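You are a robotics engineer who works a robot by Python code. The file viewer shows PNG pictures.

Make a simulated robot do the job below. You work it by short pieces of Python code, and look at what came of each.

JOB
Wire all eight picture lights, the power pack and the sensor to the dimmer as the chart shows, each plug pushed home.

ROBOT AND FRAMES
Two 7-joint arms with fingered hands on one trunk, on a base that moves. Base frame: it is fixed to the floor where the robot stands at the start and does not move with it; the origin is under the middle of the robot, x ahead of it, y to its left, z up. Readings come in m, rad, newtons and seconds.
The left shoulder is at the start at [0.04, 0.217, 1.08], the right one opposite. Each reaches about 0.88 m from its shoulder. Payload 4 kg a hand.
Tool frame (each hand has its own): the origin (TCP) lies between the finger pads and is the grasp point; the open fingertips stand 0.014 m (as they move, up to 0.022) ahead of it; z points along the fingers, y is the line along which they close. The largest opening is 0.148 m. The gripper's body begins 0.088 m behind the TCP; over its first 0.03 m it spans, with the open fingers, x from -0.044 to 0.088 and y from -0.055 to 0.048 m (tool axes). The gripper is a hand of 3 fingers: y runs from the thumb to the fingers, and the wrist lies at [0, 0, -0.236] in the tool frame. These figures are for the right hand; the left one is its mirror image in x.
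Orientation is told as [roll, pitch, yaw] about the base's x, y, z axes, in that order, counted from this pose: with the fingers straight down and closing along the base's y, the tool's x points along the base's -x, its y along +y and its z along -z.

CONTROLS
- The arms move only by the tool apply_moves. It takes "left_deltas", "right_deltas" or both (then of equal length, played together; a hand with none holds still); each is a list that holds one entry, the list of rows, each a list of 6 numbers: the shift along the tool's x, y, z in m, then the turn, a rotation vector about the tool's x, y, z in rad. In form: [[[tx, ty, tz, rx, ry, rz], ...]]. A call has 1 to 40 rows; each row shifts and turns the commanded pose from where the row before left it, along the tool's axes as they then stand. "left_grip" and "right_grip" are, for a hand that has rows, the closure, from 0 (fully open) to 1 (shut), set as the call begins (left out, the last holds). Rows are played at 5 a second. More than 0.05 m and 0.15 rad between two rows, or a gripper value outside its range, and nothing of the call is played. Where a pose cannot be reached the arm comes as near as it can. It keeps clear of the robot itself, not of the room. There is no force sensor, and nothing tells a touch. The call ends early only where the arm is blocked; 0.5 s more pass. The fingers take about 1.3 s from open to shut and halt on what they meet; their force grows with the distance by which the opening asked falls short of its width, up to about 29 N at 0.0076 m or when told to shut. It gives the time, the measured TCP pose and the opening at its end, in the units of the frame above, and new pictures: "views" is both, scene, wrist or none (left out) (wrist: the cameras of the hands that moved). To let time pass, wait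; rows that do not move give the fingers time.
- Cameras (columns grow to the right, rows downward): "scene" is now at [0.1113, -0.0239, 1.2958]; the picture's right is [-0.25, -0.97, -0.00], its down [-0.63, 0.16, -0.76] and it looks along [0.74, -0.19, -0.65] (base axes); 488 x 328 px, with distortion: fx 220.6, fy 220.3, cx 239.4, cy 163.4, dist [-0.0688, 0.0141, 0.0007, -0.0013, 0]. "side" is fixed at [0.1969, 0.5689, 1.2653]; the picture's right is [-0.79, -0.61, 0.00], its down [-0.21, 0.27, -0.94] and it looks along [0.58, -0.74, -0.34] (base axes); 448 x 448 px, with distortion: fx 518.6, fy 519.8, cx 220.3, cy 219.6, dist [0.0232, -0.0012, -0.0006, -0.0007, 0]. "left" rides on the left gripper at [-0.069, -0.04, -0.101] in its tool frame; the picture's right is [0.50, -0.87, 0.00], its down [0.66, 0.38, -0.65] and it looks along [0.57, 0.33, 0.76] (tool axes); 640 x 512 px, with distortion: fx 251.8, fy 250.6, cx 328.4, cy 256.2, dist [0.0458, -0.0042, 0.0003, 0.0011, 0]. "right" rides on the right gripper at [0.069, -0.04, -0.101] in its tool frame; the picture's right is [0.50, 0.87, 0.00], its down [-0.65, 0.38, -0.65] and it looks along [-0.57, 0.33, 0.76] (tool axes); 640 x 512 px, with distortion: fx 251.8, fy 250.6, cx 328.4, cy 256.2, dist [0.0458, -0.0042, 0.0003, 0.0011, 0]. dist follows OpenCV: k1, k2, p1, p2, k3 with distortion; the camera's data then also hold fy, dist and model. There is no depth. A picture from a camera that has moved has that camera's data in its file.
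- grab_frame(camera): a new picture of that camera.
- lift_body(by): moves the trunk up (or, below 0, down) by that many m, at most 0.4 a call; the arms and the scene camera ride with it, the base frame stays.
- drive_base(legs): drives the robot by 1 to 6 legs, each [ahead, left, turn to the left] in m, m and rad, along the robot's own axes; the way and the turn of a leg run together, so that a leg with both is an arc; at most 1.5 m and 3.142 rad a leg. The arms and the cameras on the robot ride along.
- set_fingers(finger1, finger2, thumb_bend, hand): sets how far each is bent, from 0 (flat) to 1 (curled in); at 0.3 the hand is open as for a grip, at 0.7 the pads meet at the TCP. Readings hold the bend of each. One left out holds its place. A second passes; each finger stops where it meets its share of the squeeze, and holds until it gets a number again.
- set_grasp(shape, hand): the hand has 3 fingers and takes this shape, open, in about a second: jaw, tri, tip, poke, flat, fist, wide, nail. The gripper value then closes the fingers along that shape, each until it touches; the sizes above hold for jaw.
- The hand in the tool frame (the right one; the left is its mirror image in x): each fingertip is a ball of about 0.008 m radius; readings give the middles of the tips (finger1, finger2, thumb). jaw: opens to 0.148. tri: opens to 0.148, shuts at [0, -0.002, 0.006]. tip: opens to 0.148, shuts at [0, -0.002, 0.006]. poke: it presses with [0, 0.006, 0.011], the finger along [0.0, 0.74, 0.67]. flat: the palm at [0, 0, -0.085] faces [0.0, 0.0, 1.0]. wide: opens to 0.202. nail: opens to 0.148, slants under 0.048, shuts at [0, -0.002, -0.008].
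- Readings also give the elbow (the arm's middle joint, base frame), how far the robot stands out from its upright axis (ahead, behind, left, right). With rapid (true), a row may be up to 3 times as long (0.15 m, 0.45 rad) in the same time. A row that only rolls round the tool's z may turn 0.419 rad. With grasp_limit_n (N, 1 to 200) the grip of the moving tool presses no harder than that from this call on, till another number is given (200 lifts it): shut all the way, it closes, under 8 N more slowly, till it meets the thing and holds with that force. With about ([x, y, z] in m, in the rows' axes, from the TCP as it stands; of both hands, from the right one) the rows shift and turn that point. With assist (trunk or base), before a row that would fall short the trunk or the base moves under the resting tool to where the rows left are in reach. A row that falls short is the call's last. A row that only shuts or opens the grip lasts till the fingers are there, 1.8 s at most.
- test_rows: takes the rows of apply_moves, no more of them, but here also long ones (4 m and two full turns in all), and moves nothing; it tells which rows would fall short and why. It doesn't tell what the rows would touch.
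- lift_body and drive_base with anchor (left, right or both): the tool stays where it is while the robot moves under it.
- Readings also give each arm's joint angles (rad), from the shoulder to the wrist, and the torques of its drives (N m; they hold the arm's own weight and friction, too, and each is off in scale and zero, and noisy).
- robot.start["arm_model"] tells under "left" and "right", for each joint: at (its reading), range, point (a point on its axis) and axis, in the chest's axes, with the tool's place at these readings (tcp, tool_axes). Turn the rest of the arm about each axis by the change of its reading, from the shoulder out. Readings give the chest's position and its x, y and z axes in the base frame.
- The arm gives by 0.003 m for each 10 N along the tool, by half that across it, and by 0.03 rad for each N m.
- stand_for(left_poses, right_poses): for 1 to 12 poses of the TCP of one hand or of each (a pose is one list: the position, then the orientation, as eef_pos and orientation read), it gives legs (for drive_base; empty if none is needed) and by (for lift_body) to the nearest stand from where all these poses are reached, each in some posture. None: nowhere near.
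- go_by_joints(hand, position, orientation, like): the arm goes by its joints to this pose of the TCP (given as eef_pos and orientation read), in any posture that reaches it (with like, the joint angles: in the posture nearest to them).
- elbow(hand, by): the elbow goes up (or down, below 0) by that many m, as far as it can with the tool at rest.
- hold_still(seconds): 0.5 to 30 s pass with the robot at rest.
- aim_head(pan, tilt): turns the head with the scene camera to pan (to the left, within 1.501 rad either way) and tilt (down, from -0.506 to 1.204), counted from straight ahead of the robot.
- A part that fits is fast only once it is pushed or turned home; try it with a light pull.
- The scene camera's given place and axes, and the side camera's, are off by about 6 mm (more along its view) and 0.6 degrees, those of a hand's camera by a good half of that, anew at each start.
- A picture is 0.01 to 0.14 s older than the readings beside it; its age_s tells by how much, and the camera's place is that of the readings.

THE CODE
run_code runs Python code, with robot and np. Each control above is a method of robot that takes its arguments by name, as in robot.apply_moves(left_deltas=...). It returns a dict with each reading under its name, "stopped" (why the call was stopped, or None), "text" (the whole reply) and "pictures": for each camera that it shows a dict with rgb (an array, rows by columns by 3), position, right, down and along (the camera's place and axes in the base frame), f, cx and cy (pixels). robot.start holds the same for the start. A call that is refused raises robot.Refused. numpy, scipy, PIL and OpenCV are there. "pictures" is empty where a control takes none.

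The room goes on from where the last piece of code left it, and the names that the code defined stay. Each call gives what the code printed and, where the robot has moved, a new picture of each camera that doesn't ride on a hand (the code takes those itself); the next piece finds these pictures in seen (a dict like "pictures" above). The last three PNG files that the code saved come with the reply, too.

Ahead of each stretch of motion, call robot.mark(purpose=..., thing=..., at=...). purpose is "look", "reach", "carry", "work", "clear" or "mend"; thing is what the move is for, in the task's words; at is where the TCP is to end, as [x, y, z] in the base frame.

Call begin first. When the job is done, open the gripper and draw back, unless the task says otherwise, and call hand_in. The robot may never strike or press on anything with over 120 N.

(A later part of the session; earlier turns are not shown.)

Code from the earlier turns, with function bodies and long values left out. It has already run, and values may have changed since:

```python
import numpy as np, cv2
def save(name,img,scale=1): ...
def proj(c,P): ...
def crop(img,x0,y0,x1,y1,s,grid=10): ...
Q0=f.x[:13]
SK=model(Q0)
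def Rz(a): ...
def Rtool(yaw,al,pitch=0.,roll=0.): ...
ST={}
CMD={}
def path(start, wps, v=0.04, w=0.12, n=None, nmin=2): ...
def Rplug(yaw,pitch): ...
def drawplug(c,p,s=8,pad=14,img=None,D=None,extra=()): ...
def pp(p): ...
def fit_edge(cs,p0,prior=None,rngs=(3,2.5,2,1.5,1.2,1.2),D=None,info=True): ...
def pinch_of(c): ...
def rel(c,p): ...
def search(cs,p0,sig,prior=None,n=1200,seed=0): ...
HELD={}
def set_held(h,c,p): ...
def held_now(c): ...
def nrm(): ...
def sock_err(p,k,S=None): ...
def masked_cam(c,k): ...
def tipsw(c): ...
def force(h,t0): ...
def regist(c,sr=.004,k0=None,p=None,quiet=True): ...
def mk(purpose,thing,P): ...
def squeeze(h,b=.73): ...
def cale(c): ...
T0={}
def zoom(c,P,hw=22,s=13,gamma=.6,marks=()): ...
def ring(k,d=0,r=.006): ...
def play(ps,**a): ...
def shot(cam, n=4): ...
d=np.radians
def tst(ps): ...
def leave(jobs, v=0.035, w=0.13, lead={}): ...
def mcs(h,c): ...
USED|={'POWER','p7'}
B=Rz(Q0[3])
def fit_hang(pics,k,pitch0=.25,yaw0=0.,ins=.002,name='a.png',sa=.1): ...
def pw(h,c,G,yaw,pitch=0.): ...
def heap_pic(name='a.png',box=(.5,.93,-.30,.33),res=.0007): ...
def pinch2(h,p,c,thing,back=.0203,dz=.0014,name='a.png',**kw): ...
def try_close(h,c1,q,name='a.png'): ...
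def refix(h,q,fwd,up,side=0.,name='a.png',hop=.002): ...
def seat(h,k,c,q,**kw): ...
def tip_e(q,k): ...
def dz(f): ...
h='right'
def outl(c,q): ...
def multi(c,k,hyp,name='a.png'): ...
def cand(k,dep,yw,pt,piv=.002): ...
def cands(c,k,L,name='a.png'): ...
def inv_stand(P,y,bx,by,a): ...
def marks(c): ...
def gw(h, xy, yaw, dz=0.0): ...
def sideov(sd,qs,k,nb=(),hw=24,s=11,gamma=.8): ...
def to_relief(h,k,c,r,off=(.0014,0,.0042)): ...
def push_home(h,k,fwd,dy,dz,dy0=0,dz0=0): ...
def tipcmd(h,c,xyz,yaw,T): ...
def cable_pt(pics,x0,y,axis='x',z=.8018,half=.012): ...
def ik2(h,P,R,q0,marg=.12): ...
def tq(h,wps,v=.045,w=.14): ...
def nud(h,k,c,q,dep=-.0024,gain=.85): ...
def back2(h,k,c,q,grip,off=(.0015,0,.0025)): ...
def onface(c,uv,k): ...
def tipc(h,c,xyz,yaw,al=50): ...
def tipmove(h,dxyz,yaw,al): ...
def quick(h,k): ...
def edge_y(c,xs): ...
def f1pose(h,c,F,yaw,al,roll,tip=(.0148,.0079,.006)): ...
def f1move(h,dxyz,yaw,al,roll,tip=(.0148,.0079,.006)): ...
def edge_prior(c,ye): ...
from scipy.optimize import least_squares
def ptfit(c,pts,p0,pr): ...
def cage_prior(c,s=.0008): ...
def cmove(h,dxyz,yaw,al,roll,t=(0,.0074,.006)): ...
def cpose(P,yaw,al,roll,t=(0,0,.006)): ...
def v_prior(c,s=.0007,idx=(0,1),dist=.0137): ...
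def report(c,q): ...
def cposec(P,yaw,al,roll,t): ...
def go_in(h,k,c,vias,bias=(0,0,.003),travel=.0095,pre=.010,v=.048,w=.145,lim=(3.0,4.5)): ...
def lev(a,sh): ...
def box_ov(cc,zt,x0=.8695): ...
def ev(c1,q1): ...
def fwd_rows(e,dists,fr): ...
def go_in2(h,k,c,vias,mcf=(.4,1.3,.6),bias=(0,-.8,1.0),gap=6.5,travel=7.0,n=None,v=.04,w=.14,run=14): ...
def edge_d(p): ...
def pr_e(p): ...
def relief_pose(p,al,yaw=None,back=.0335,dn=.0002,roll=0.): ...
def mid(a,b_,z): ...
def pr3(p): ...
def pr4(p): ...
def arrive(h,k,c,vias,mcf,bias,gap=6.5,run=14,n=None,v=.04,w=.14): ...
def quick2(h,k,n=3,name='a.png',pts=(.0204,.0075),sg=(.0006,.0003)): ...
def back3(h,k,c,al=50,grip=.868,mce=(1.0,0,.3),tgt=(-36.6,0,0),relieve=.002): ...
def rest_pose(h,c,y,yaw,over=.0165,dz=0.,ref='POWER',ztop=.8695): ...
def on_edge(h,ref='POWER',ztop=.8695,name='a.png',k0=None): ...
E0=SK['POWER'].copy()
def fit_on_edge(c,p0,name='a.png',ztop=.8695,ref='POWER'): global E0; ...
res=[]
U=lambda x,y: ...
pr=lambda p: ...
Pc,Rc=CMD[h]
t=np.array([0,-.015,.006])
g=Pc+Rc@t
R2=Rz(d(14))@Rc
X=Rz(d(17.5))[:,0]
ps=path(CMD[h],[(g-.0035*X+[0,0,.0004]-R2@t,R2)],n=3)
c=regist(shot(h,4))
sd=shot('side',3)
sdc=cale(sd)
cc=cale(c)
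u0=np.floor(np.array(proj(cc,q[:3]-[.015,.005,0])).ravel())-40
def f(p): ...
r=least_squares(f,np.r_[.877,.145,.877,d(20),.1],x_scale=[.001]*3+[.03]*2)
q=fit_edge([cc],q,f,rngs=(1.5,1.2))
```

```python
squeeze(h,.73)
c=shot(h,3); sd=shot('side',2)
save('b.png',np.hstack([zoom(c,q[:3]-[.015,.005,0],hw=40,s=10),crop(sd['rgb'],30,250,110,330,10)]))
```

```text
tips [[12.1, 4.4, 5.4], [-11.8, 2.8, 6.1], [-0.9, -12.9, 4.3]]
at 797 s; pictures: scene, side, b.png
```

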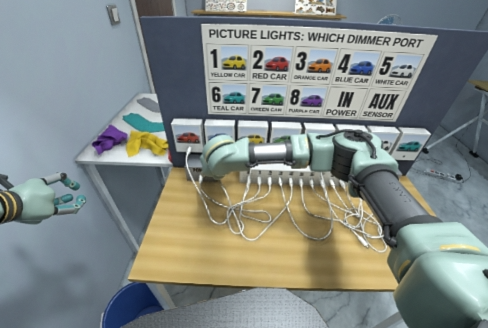

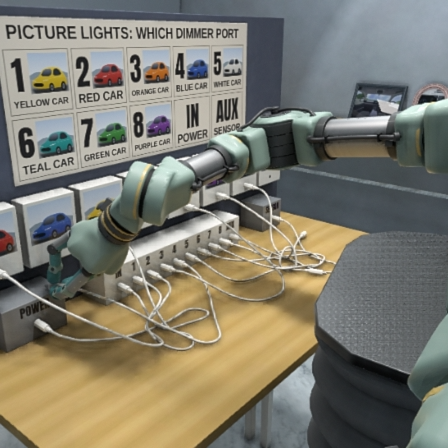

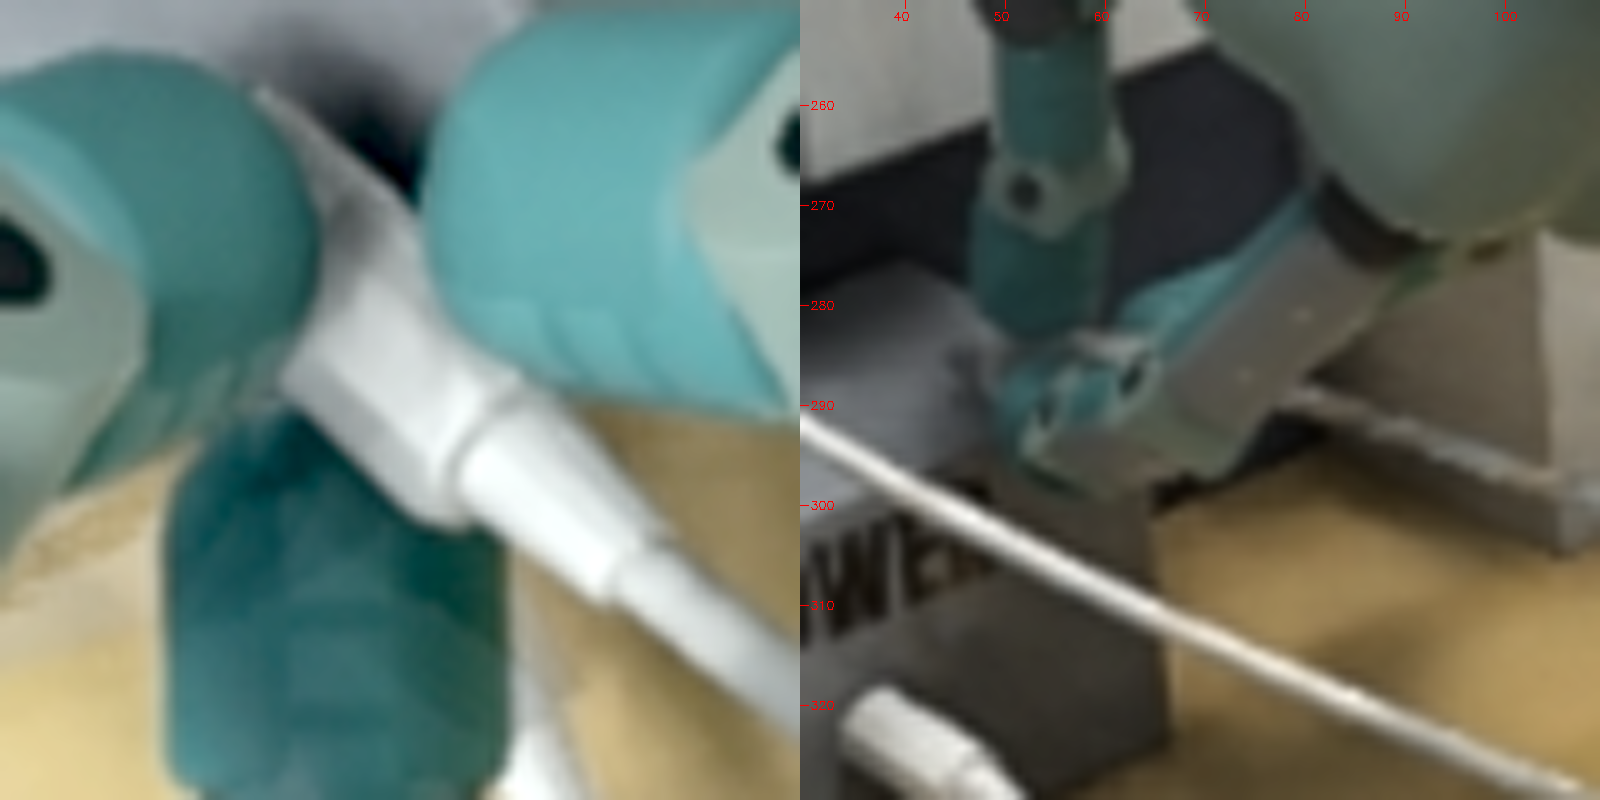

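```python
c=regist(shot(h,5)); sd=shot('side',4); sdc=cale(sd); cc=cale(c)
G,R=pinch_of(c); TH=tipsw(c)[2]
def f(p):
    X=Rplug(p[3],p[4])[:,0]; P=lambda cam,a:np.array(proj(cam,p[:3]+a*X)).ravel()
    a=P(sdc,0); b_=P(sdc,-.04); t=(b_-a)/np.linalg.norm(b_-a); e=np.array([79.,288.6])-a
    g=(p[:3]-G); g=g-(g@X)*X
    return np.r_[(e[0]*t[1]-e[1]*t[0])/1.0,(edge_d(p)-.0058)/.0006,(g@R[:,0])/.0005]
p0=q+[.002,0,0,-d(5),-d(4)]
q=search([cc],p0,(.0015,.001,.001,.04,.04),f,n=800); q=fit_edge([cc],q,f,rngs=(1.5,1.2,1.2))
print(pp(q),np.round(f(q),1),'over edge %.1f'%((q[:3]-E0)@nrm()*1e3),np.round((tipsw(c)-q[:3])@Rplug(q[3],q[4])*1e3,1).tolist(),rel(c,q),mcs(h,c))
save('a.png',np.hstack([drawplug(cc,q,pad=18),drawplug(sdc,q,pad=18)]))
```

```text
right  dropped [] e [0. 0. 0. 0. 0. 0.]
   edges [53] sd mm [0.58 0.5  0.87] deg [1.2 2.1]
front [0.8807 0.1493 0.8746] yaw 24.2 pitch -2.1 [ 0.4 -0.4  0.9] over edge 12.1 [[-24.8, -11.3, -0.9], [-20.6, 12.2, -0.1], [-12.3, 0.3, 12.4]] ahead 22.7 side 0.5 up 0.5 | alpha 46.2 yaw-in-hand -6.4 [ 0.0003 -0.0002 -0.002 ]
at 797 s; pictures: a.png
```

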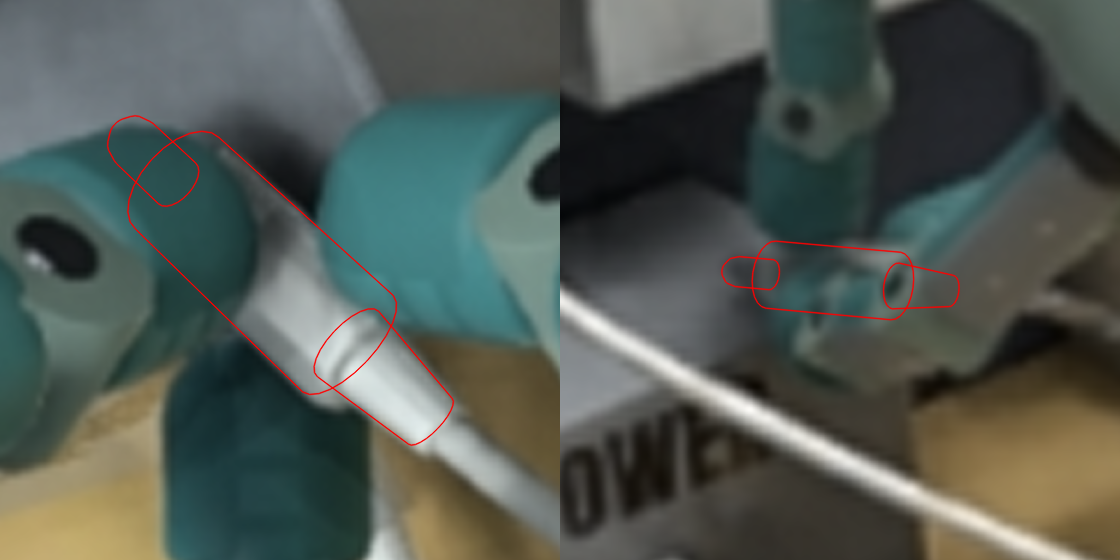

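```python
qh=q.copy(); qh[4]=d(-5); X=Rplug(qh[3],qh[4])[:,0]; qh[:3]=G+.0212*X+[0,0,.0003]
set_held(h,c,qh); HELD0=HELD[h]; k='blue'; USED.discard('blue')
print(rel(c,qh))
ps=arrive(h,'blue',c,[pw(h,c,(.853,.135,.886),18,-3)],mcf=(1.2,-1.0,-.8),bias=(0,-.3,0),gap=7.5)
def free_look(h,k,n=4,name='a.png',thumb=True,sa=.06,ah=.0015):
    c=shot(h,n); pe=held_now(c); regist(c,k0=k,p=pe); pe=held_now(c)
    G,R=pinch_of(c); TH=tipsw(c)[2]; a0=(pe[:3]-G)@Rplug(pe[3],pe[4])[:,0]
    def pr(p):
        Rp=Rplug(p[3],p[4]); e=(p[:3]-G)@Rp; th=(TH-p[:3])@Rp
        return np.r_[(e[0]-a0)/ah,(e[1]+.0005)/.0005,e[2]/.0012,(np.hypot(th[1],th[2])-.0136)/(.0005 if thumb else 1),(p[3]-pe[3])/sa,(p[4]-pe[4])/sa]
    cs=[masked_cam(c,k)]
    q=search(cs,pe,(.0015,.001,.001,.04,.04),pr,n=500); q=fit_edge(cs,q,pr,rngs=(1.5,1.2,1.2))
    set_held(h,c,q)
    print('  ',rel(c,q),'tip',np.round(tip_e(q,k)*1e3,1),'rigid',np.round(tip_e(pe,k)*1e3,1),'yaw/pitch',np.round(np.degrees([q[3]-Q0[3],q[4]]),1),'m-c',np.round(mcs(h,c)@B*1e3,1),np.round(pr(q),1))
    save(name,np.hstack([drawplug(cs[0],q,pad=18,extra=[SK[k]]),cv2.resize(zoom(c,q[:3]-.012*nrm(),hw=36,s=8,marks=[ring(k,0,.0036)]),(560,560))]))
    return c,q
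if tst({h:ps}):
    mk('carry','blue light plug',ps[-1][0])
    play({h:ps})
    c,q=free_look(h,'blue')
```

```text
ahead 21.2 side -0.0 up 0.3 | alpha 49.1 yaw-in-hand -6.4
7 rows: every row is in reach
right fingertips at the last pose, as now bent (base frame): [[0.865, 0.106, 0.922], [0.868, 0.13, 0.923], [0.876, 0.116, 0.935]]
  right t=799.2 m-c [ 1.3 -1.7  0.1] q [ 1.48  0.29 -1.65  1.62  1.29 -1.99 -0.74]
   right blue dropped [] e [ 1.1  1.   0.3 -0.8  0.9  0.1]
   edges [52] sd mm [0.44 0.35 0.69] deg [1.2 2.3]
   ahead 20.9 side 0.3 up -0.0 | alpha 49.9 yaw-in-hand -8.6 tip [-8.   0.8 -0.4] rigid [-7.6  0.3  0.2] yaw/pitch [ 2.5 -0.7] m-c [ 2.4 -1.   0.2] [-0.3  0.5 -0.  -0.4  0.6 -0.2]
at 799 s; pictures: scene, side, a.png
```

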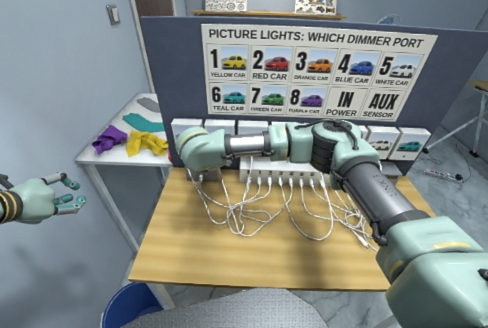

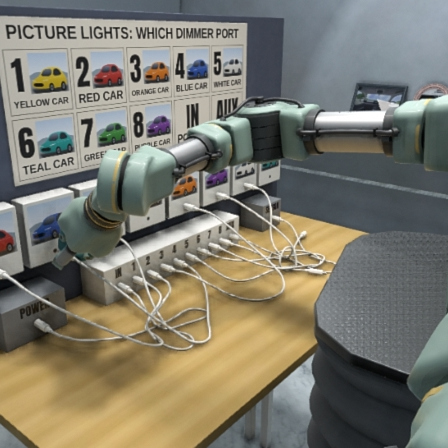

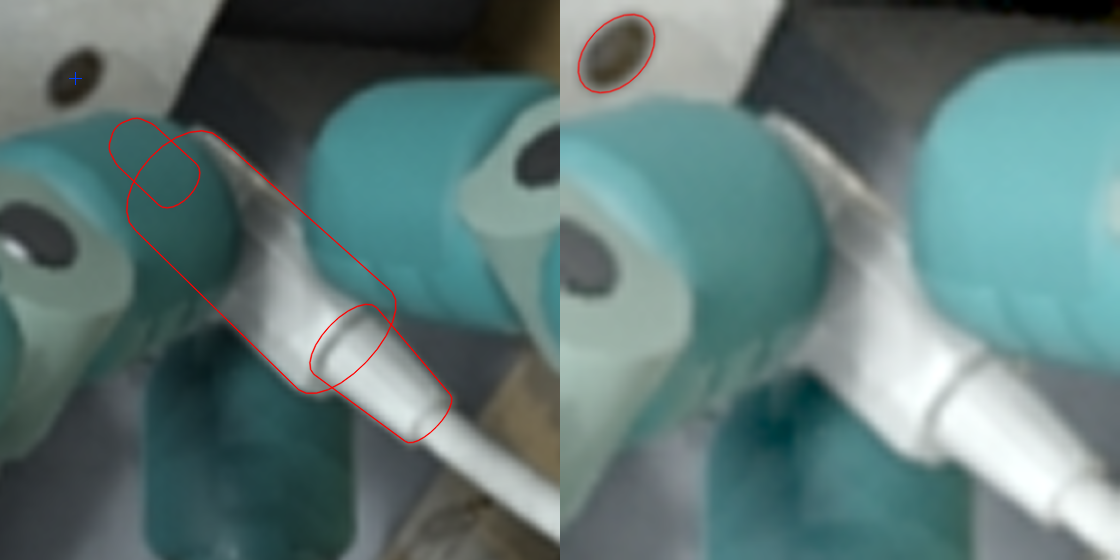

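```python
mk('work','blue plug: enter the socket',CMD[h][0]+.014*nrm())
play({h:fwd_rows(np.array([0,.0016,-.0005]),[3.2,6.0],[.6,1])})
c,q=free_look(h,'blue')
```

```text
right t=799.9 m-c [ 1.1 -0.9  0.9] q [ 1.48  0.29 -1.64  1.6   1.28 -1.97 -0.76]
   right blue dropped [] e [ 0.  -0.2 -0.   0.2  0.   0. ]
   edges [57] sd mm [0.55 0.39 0.74] deg [1.3 2.4]
   ahead 21.7 side 0.3 up 0.2 | alpha 52.2 yaw-in-hand -9.4 tip [-2.   0.2  0.4] rigid [-2.8 -0.2  1.5] yaw/pitch [ 3.5 -3.1] m-c [0.2 0.1 0.8] [ 0.5  0.4  0.1 -0.   0.3 -0.7]
at 800 s; pictures: scene, side, a.png
```

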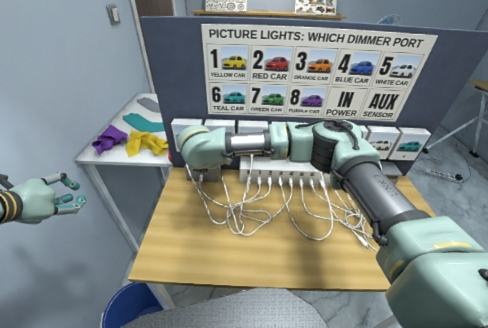

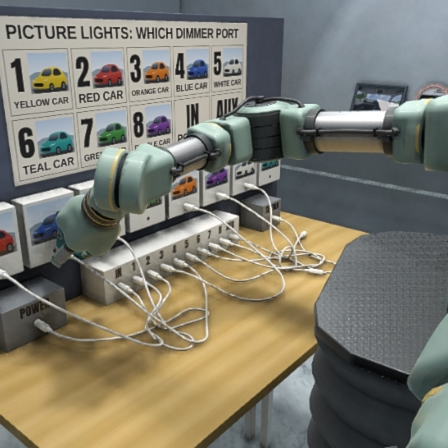

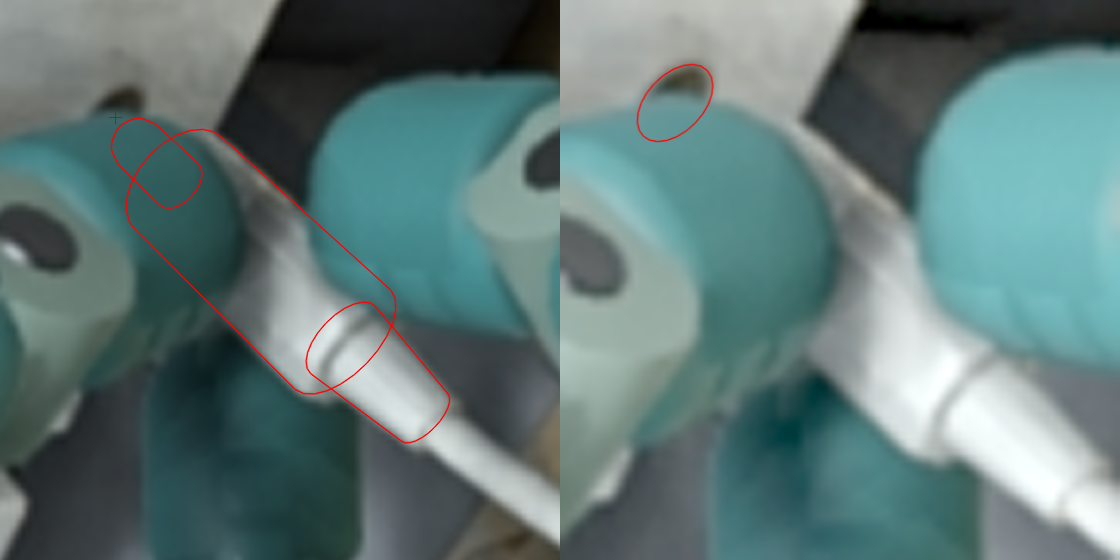

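```python
T0[h]=np.array(ST[h+'_joint torques'])
play({h:fwd_rows(np.array([0,.0004,.0007]),[1.5,3.4,5.6,7.9,9.8],[.7,1,1,1,1.5])})
USED.add('blue')
c,q=free_look(h,'blue')
print('F',force(h,T0[h])); sock_err(q,'blue'); print(np.round((tipsw(c)-SK[k])@B*1e3,1))
```

```text
right t=801.5 m-c [-1.  -1.1 -0.7] q [ 1.48  0.29 -1.64  1.57  1.25 -1.93 -0.8 ]
   right  dropped [] e [0. 0. 0. 0. 0. 0.]
   edges [52] sd mm [0.65 0.32 0.64] deg [1.2 2.4]
   ahead 20.6 side 0.4 up 0.7 | alpha 49.9 yaw-in-hand -12.8 tip [ 5.6  1.6 -2.2] rigid [ 6.6  0.2 -2.4] yaw/pitch [ 6.9 -0.9] m-c [-0.9  0.4 -1. ] [-0.6  0.3  0.6  0.   1.   0.7]
F 5.1
   front vs blue: depth -3.9 side 0.4 up -2.0 | tip side 1.6 up -2.2 | yaw 6.9 pitch -0.9
[[-25.1 -13.5  -3.1]
 [-23.6  10.1  -1.8]
 [-11.4  -1.5  11.7]]
at 802 s; pictures: scene, side, a.png
```

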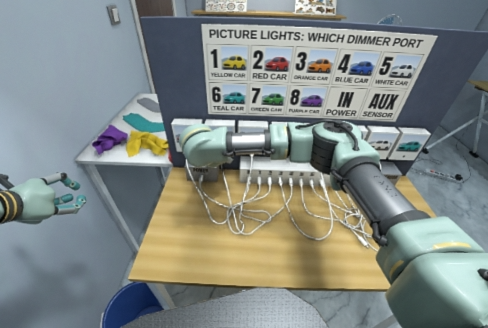

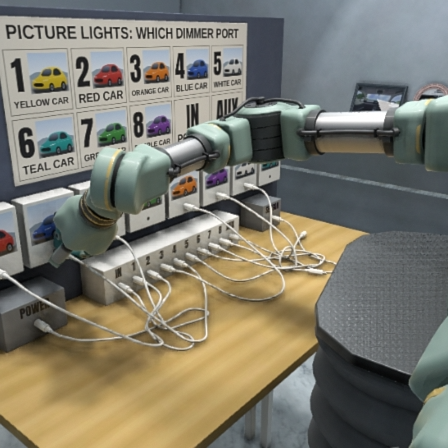

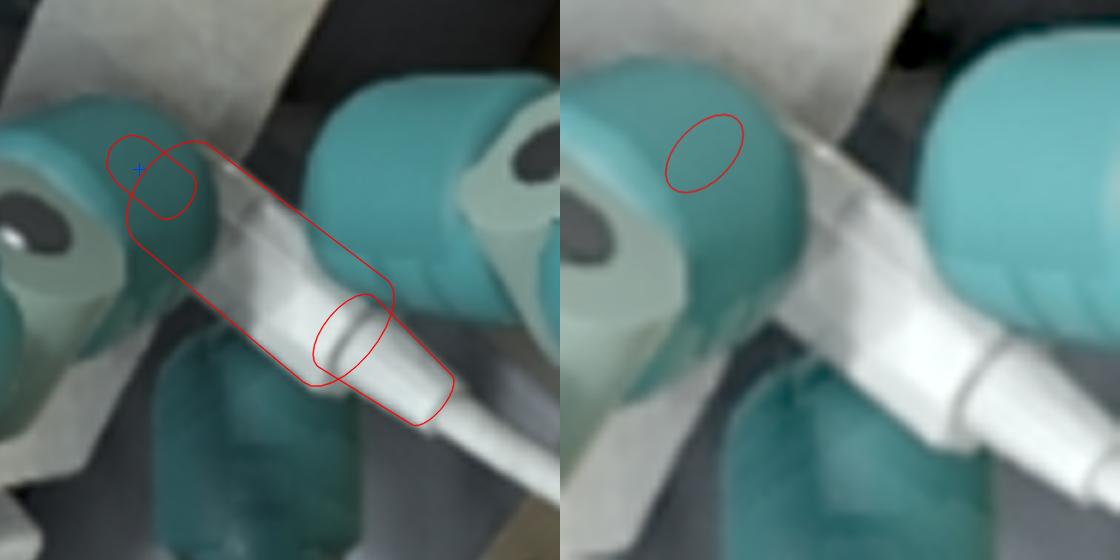

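```python
q=fit_hang([c],'blue',pitch0=.07,yaw0=.06,ins=.0045,name='b.png',sa=.04)
play({h:fwd_rows(np.array([0,-.0010,-.0022]),[1.2,2.8],[.7,1])})
c=regist(shot(h,4))
q=fit_hang([c],'blue',pitch0=.02,yaw0=.03,ins=.0048,name='a.png',sa=.04)
print('F',force(h,T0[h]),np.round((tipsw(c)-SK[k])@B*1e3,1).tolist(),np.round(mcs(h,c)@B*1e3,1))
```

```text
edges [55] sd mm [0.57 0.25 0.43] deg [1.  1.8]
   front vs blue: depth -4.5 side -0.4 up -0.3 | tip side 0.4 up 0.4 | yaw 4.7 pitch 4.0
  right t=802.4 m-c [-1.2 -0.9  0.4] q [ 1.48  0.29 -1.64  1.55  1.25 -1.92 -0.82]
   right  dropped [] e [0. 0. 0. 0. 0. 0.]
   edges [55] sd mm [0.48 0.25 0.43] deg [1.  1.8]
   front vs blue: depth -3.2 side -0.8 up 0.1 | tip side -0.1 up 0.1 | yaw 4.4 pitch -0.0
F 7.1 [[-21.7, -13.1, -0.5], [-22.2, 10.2, -0.6], [-11.1, -1.6, 13.8]] [-0.3 -0.1 -0.6]
at 802 s; pictures: scene, side, b.png, a.png
```

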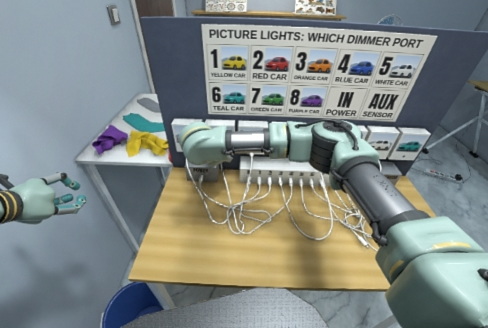

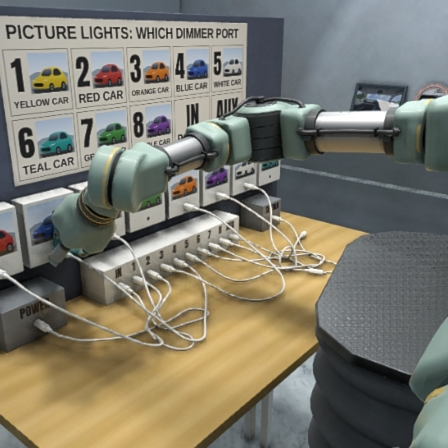

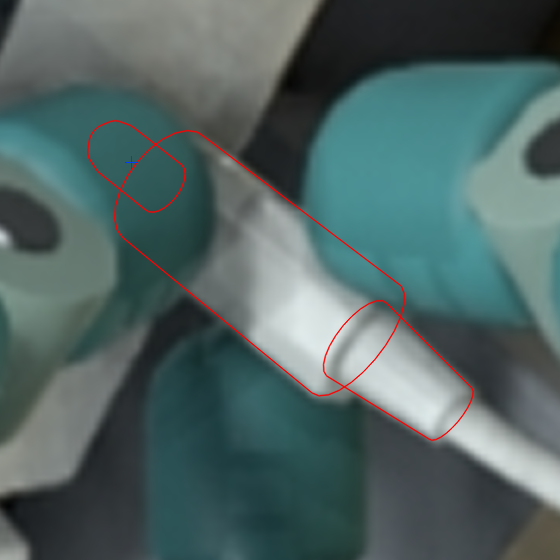

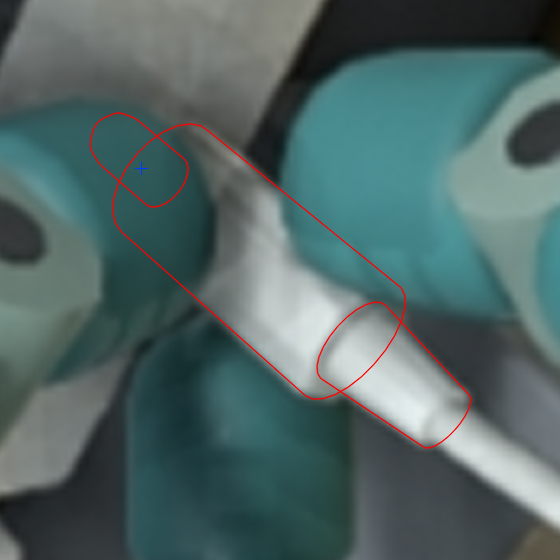

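```python
c=back3(h,'blue',c,tgt=(-35.8,-1.0,0),relieve=.0012,mce=(1.5,-.7,-.3))
qs=multi(c,'blue',[(.04,.05,.0055),(.12,0.0,.005)])
```

```text
right t=804.6 m-c [ 1.8 -1.   0.6] q [ 1.47  0.34 -1.65  1.68  1.19 -1.89 -0.84]
   right  dropped [] e [0. 0. 0. 0. 0. 0.]
   edges [72] sd mm [0.39 0.23 0.42] deg [0.7 1.2]
   front vs blue: depth -5.3 side -0.8 up -0.7 | tip side -0.1 up -0.2 | yaw 4.3 pitch 3.1
   edges [73] sd mm [0.39 0.24 0.42] deg [0.8 1.2]
   front vs blue: depth -4.7 side -0.7 up -1.0 | tip side -0.4 up 0.3 | yaw 1.8 pitch 7.3
[[-38.1, -3.3, -2.5], [-37.4, -1.8, -5.2]] pinch [-37.3  -1.2  -0.2] [[-40.7, -16.6, -5.5], [-39.7, 14.1, -5.9], [-24.6, -0.6, 13.6]] m-c [-0.1 -0.9 -0.5] 0.2 r [17.9 17. ] t [0.6 0.4] z [5.8 6.7]
at 805 s; pictures: scene, side, c.png, a.png
```

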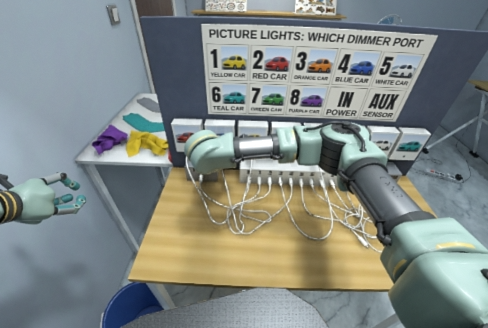

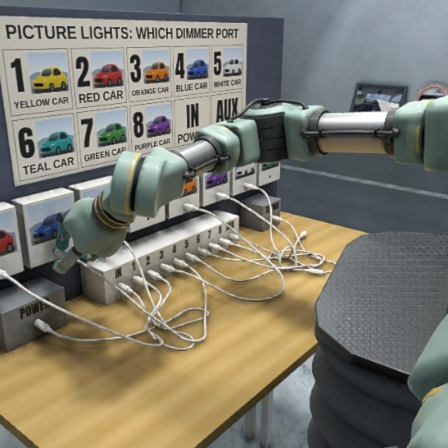

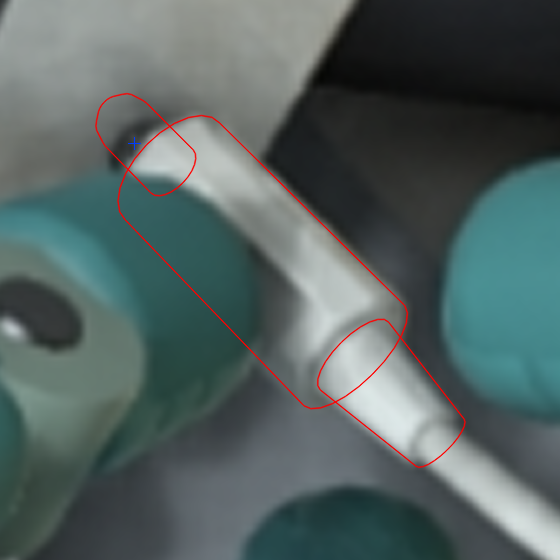

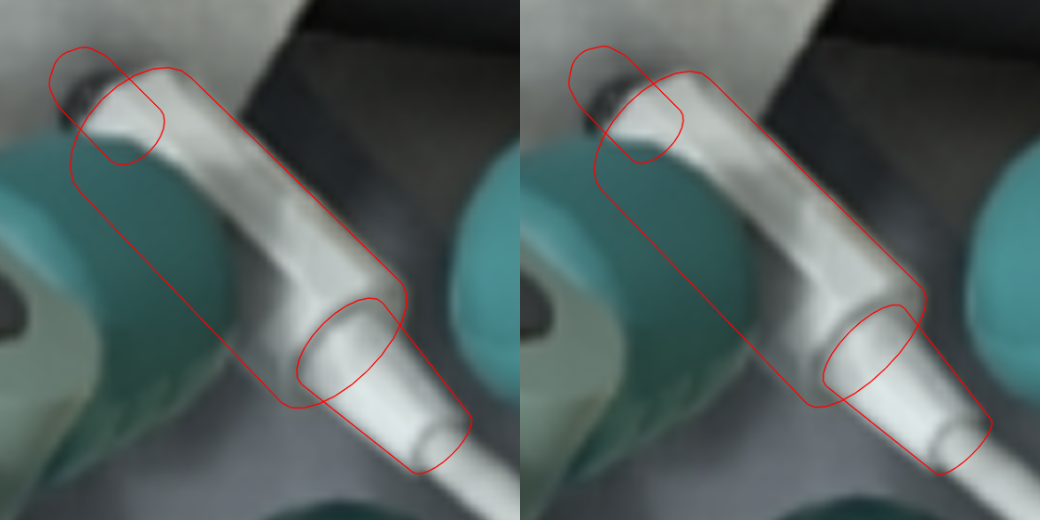

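```python
squeeze(h)
c=regist(shot(h,5))
qs=multi(c,'blue',[(.0,0.02,.005),(.08,0,.005)])
```

```text
tips [[7.9, 3.7, 5.1], [-8.2, 3.1, 5.0], [0.3, -17.7, 5.2]]
   right  dropped [] e [0. 0. 0. 0. 0. 0.]
   edges [34] sd mm [0.62 0.26 0.43] deg [0.9 1.2]
   front vs blue: depth -4.3 side 0.4 up 0.2 | tip side 0.4 up 0.2 | yaw 0.4 pitch -0.3
   edges [33] sd mm [0.68 0.26 0.43] deg [1.  1.2]
   front vs blue: depth -4.2 side 0.5 up 0.0 | tip side 0.2 up 0.6 | yaw -1.7 pitch 3.4
[[-37.3, 0.1, 0.4], [-37.1, 1.5, -1.9]] pinch [-38.1  -1.    1.2] [[-39.0, -8.4, -0.0], [-38.7, 7.7, 0.5], [-25.3, -0.8, 16.4]] m-c [-0.9 -0.7  0.9] 2.3 r [8.7 8.7] t [0.7 1.4] z [5.1 5. ]
at 806 s; pictures: scene, side, c.png, a.png
```

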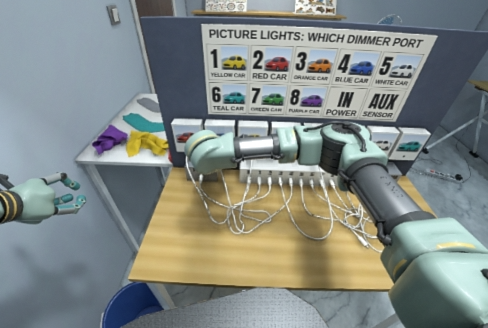

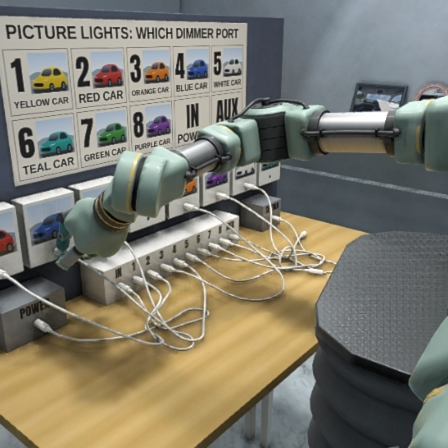

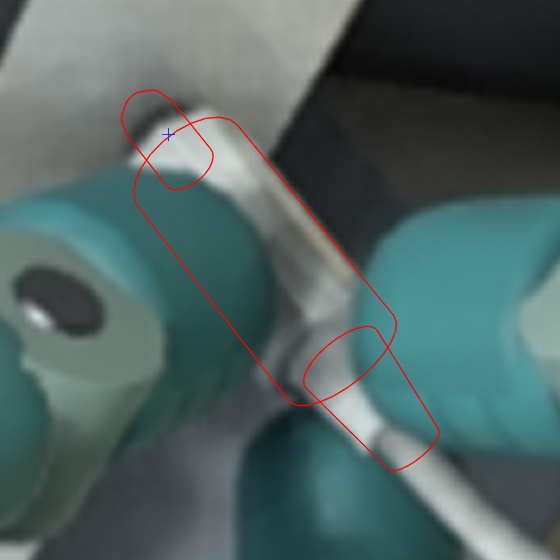

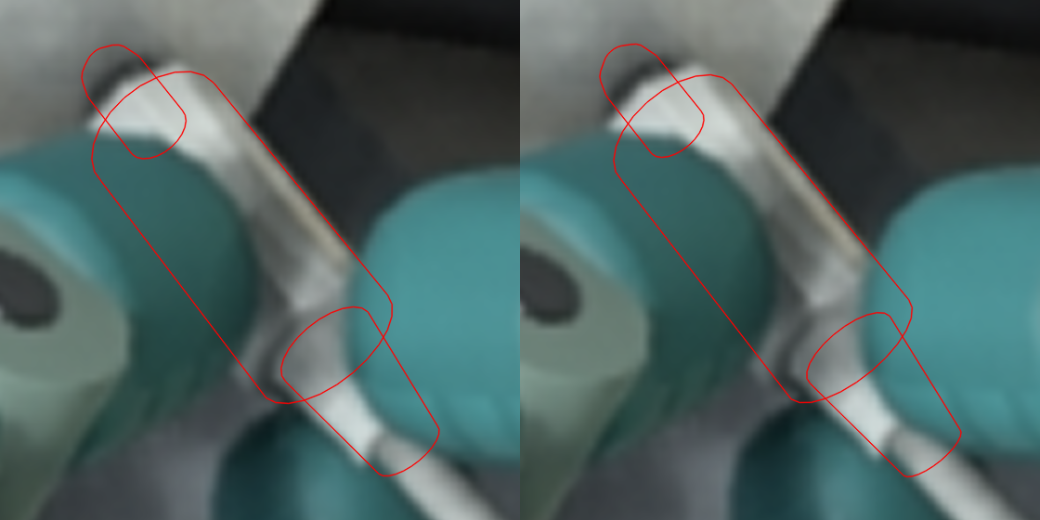

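```python
c=push_home(h,'blue',13,-2.0,0.0)
```

```text
right t=807.4 m-c [-3.8  0.8 -1.1] q [ 1.47  0.34 -1.65  1.64  1.18 -1.84 -0.89]
   right  dropped [] e [0. 0. 0. 0. 0. 0.]
F 12.5
[-37.   0.   0.] [-34.5   0.    0. ] [-33.   0.   0.] pinch [-30.7  -0.6  -1.4] [[-31.7, -8.1, -3.6], [-31.5, 7.5, -3.2], [-17.7, -0.4, 13.7]] m-c [-6.4  1.7 -1.7] 0.8 r [9.1 8.7] t [-0.   0.3] z [5.6 5.6]
at 807 s; pictures: scene, side, a.png
```

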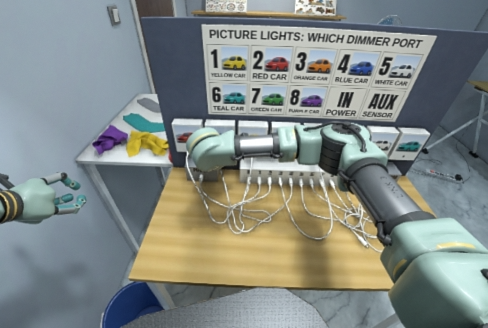

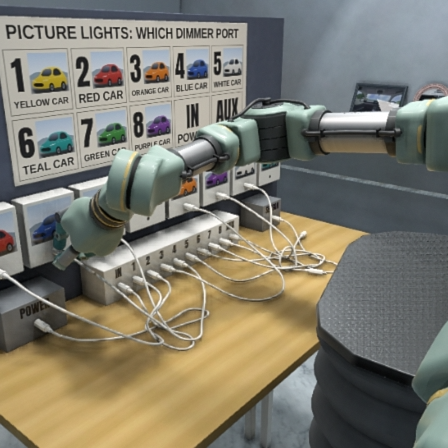

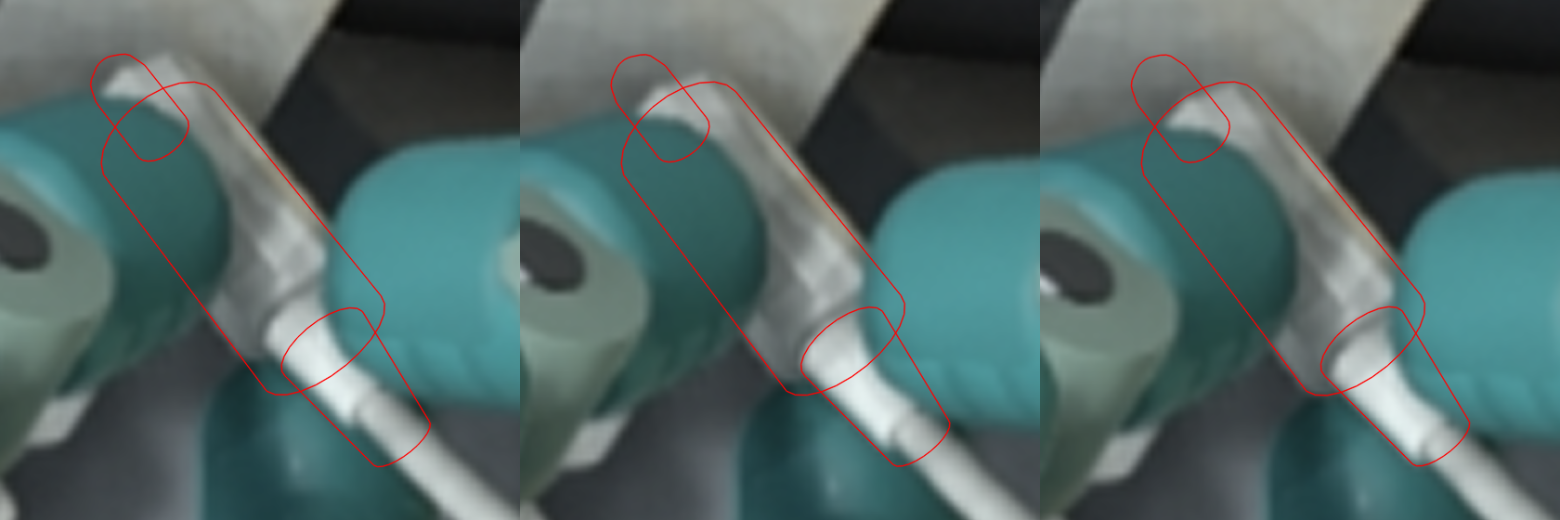

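```python
wps=[(np.array([.82,.08,.975]),Rtool(d(0),d(45))),(np.array([.74,-.22,.97]),Rtool(d(0),d(25)))]
ps=leave({h:('blue',wps)},v=.045)[h]
for i,dy in enumerate((.001,.002,.002,.001)): ps[i]=(ps[i][0]+[0,dy,0],ps[i][1])
print(len(ps),[np.round(p[0],3) for p in ps])
if tst({h:ps}):
    mk('clear','blue light plug',ps[-1][0])
    play({h:ps[:2]})
    play({h:ps[2:]},right_grip=.878)
    cA=shot(h,5); sc,sd=heap_pic('b.png',box=(0.52,0.93,-0.6,-0.05),res=.0006)
    save('a.png',cv2.resize(cA['rgb'],(1280,1024),interpolation=cv2.INTER_CUBIC))
```

```text
13 [array([0.873, 0.117, 0.927]), array([0.87 , 0.118, 0.927]), array([0.856, 0.118, 0.939]), array([0.833, 0.103, 0.965]), array([0.815, 0.071, 0.975]), array([0.8  , 0.04 , 0.975]), array([0.785, 0.007, 0.975]), array([ 0.772, -0.029,  0.975]), array([ 0.76 , -0.067,  0.974]), array([ 0.75 , -0.109,  0.973]), array([ 0.744, -0.154,  0.972]), array([ 0.74 , -0.197,  0.971]), array([ 0.74, -0.22,  0.97])]
13 rows: every row is in reach
right fingertips at the last pose, as now bent (base frame): [[0.74, -0.229, 0.964], [0.74, -0.213, 0.964], [0.761, -0.221, 0.972]]
  right t=808.4 m-c [ 0.6 -0.9 -0.9] q [ 1.47  0.34 -1.65  1.66  1.18 -1.87 -0.87]
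  right t=811.9 m-c [ 3.3 -1.3  1.1] q [ 1.59  1.33 -1.46  2.21  1.82 -1.79 -1.44]
at 812 s; pictures: scene, side, b.png, a.png
```

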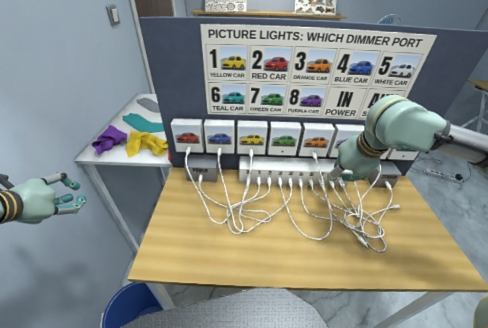

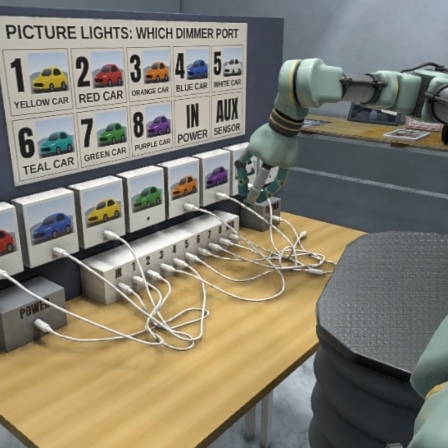

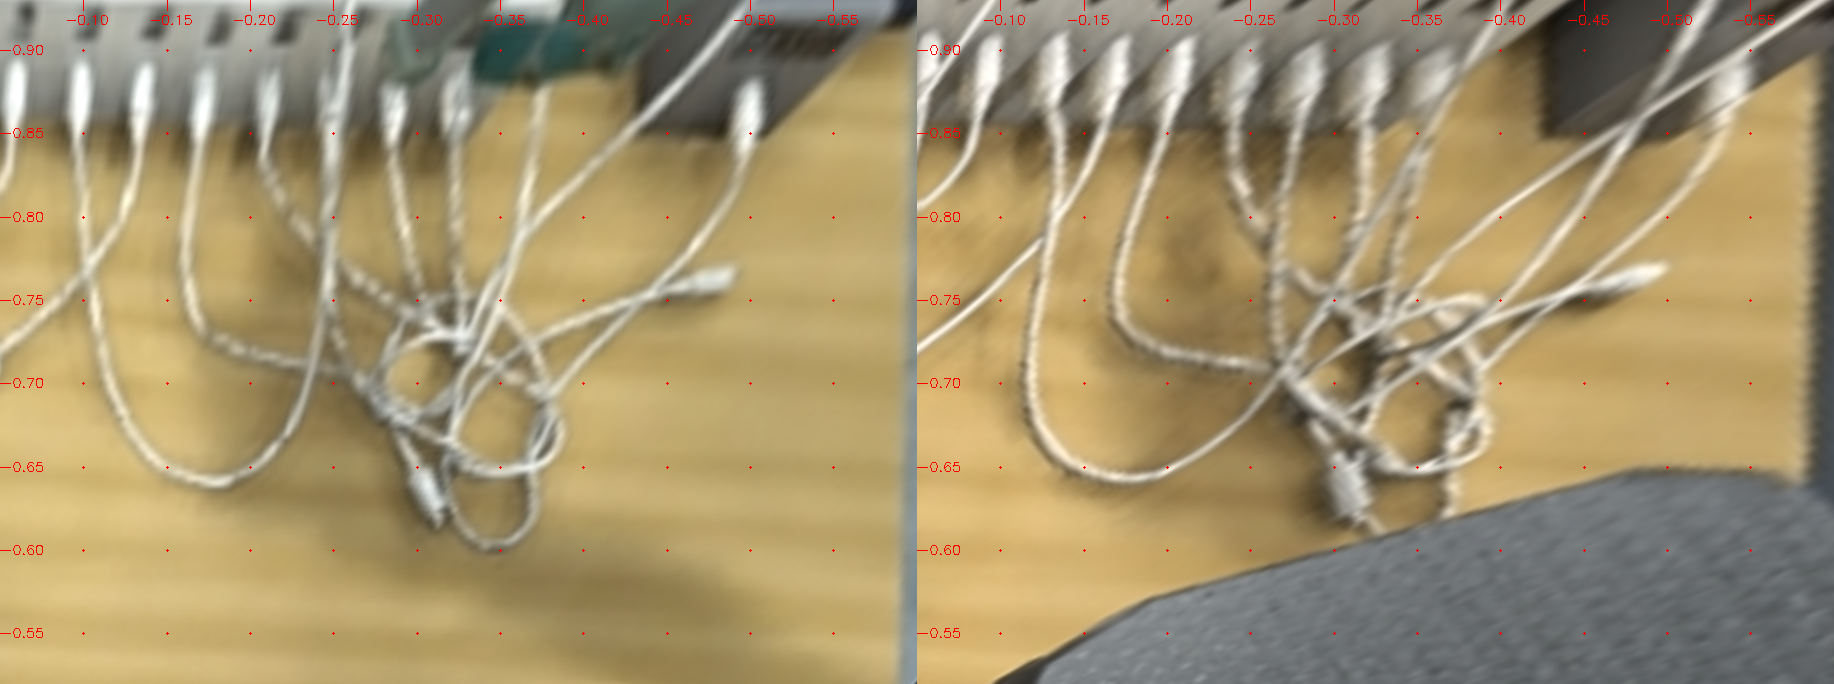

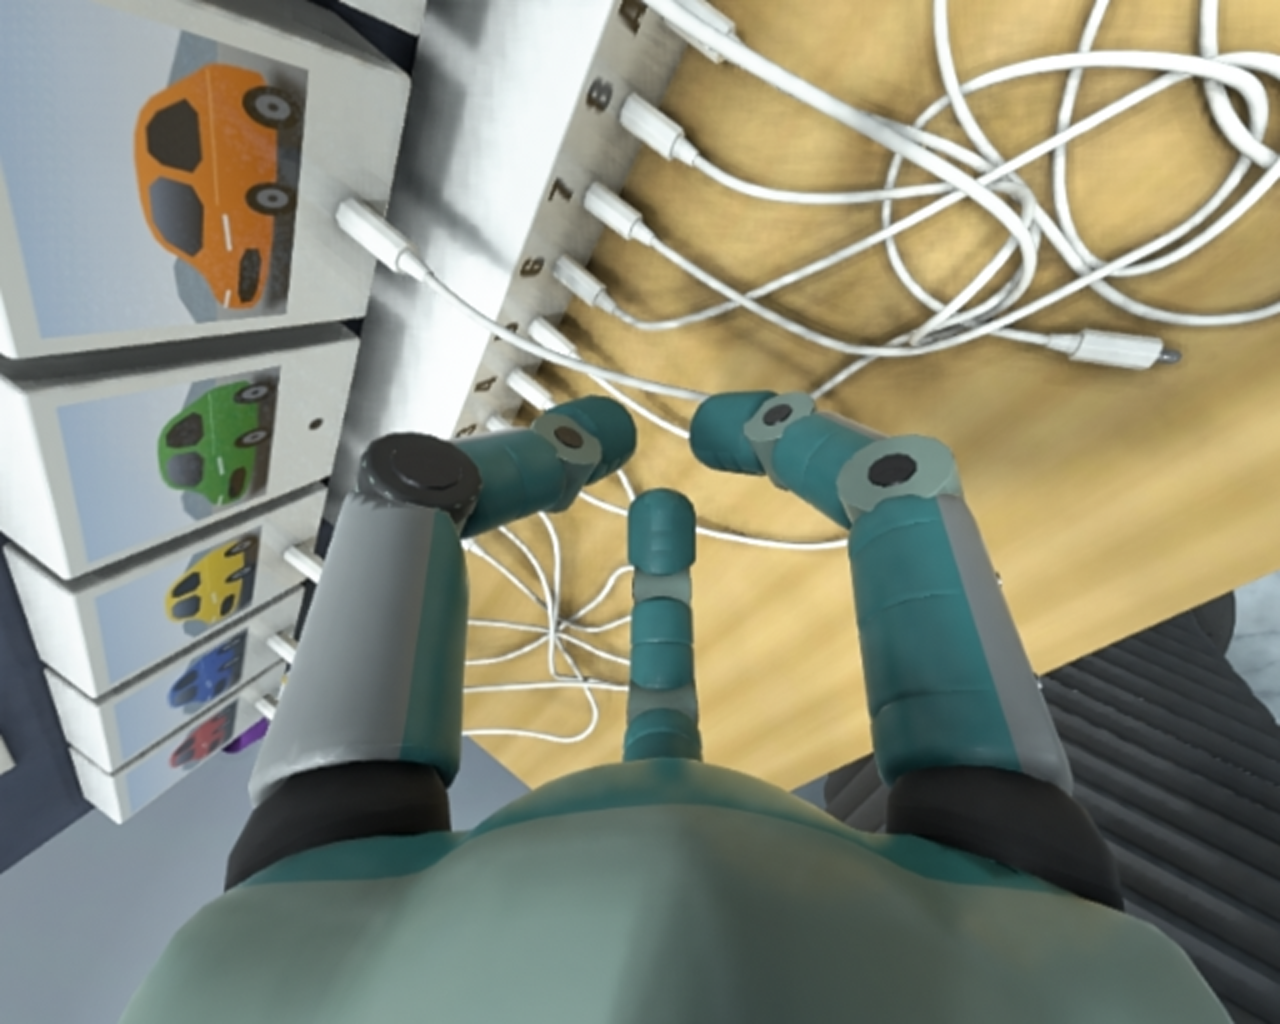

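```python
print(np.round(cA['position'],3),np.round(cA['along'],2))
ps=path(CMD[h],[(np.array([.665,-.275,.925]),Rtool(d(0),d(22)))],v=.035)
if tst({h:ps}):
    mk('look','the tangle of the green and teal cables',ps[-1][0])
    play({h:ps})
    cB=shot(h,6)
    save('a.png',cv2.resize(cB['rgb'][0:300,200:640],(1760,1200),interpolation=cv2.INTER_CUBIC))
    save('b.png',cv2.resize(cA['rgb'][0:220,340:640],(1500,1100),interpolation=cv2.INTER_CUBIC))
```

```text
[ 0.737 -0.291  1.077] [ 0.02  0.57 -0.82]
5 rows: every row is in reach
right fingertips at the last pose, as now bent (base frame): [[0.662, -0.291, 0.916], [0.661, -0.261, 0.916], [0.685, -0.276, 0.926]]
  right t=813.4 m-c [ 1.9 -0.7 -0.5] q [ 1.46  1.59 -1.48  2.39  1.7  -1.63 -1.55]
at 813 s; pictures: scene, side, a.png, b.png
```

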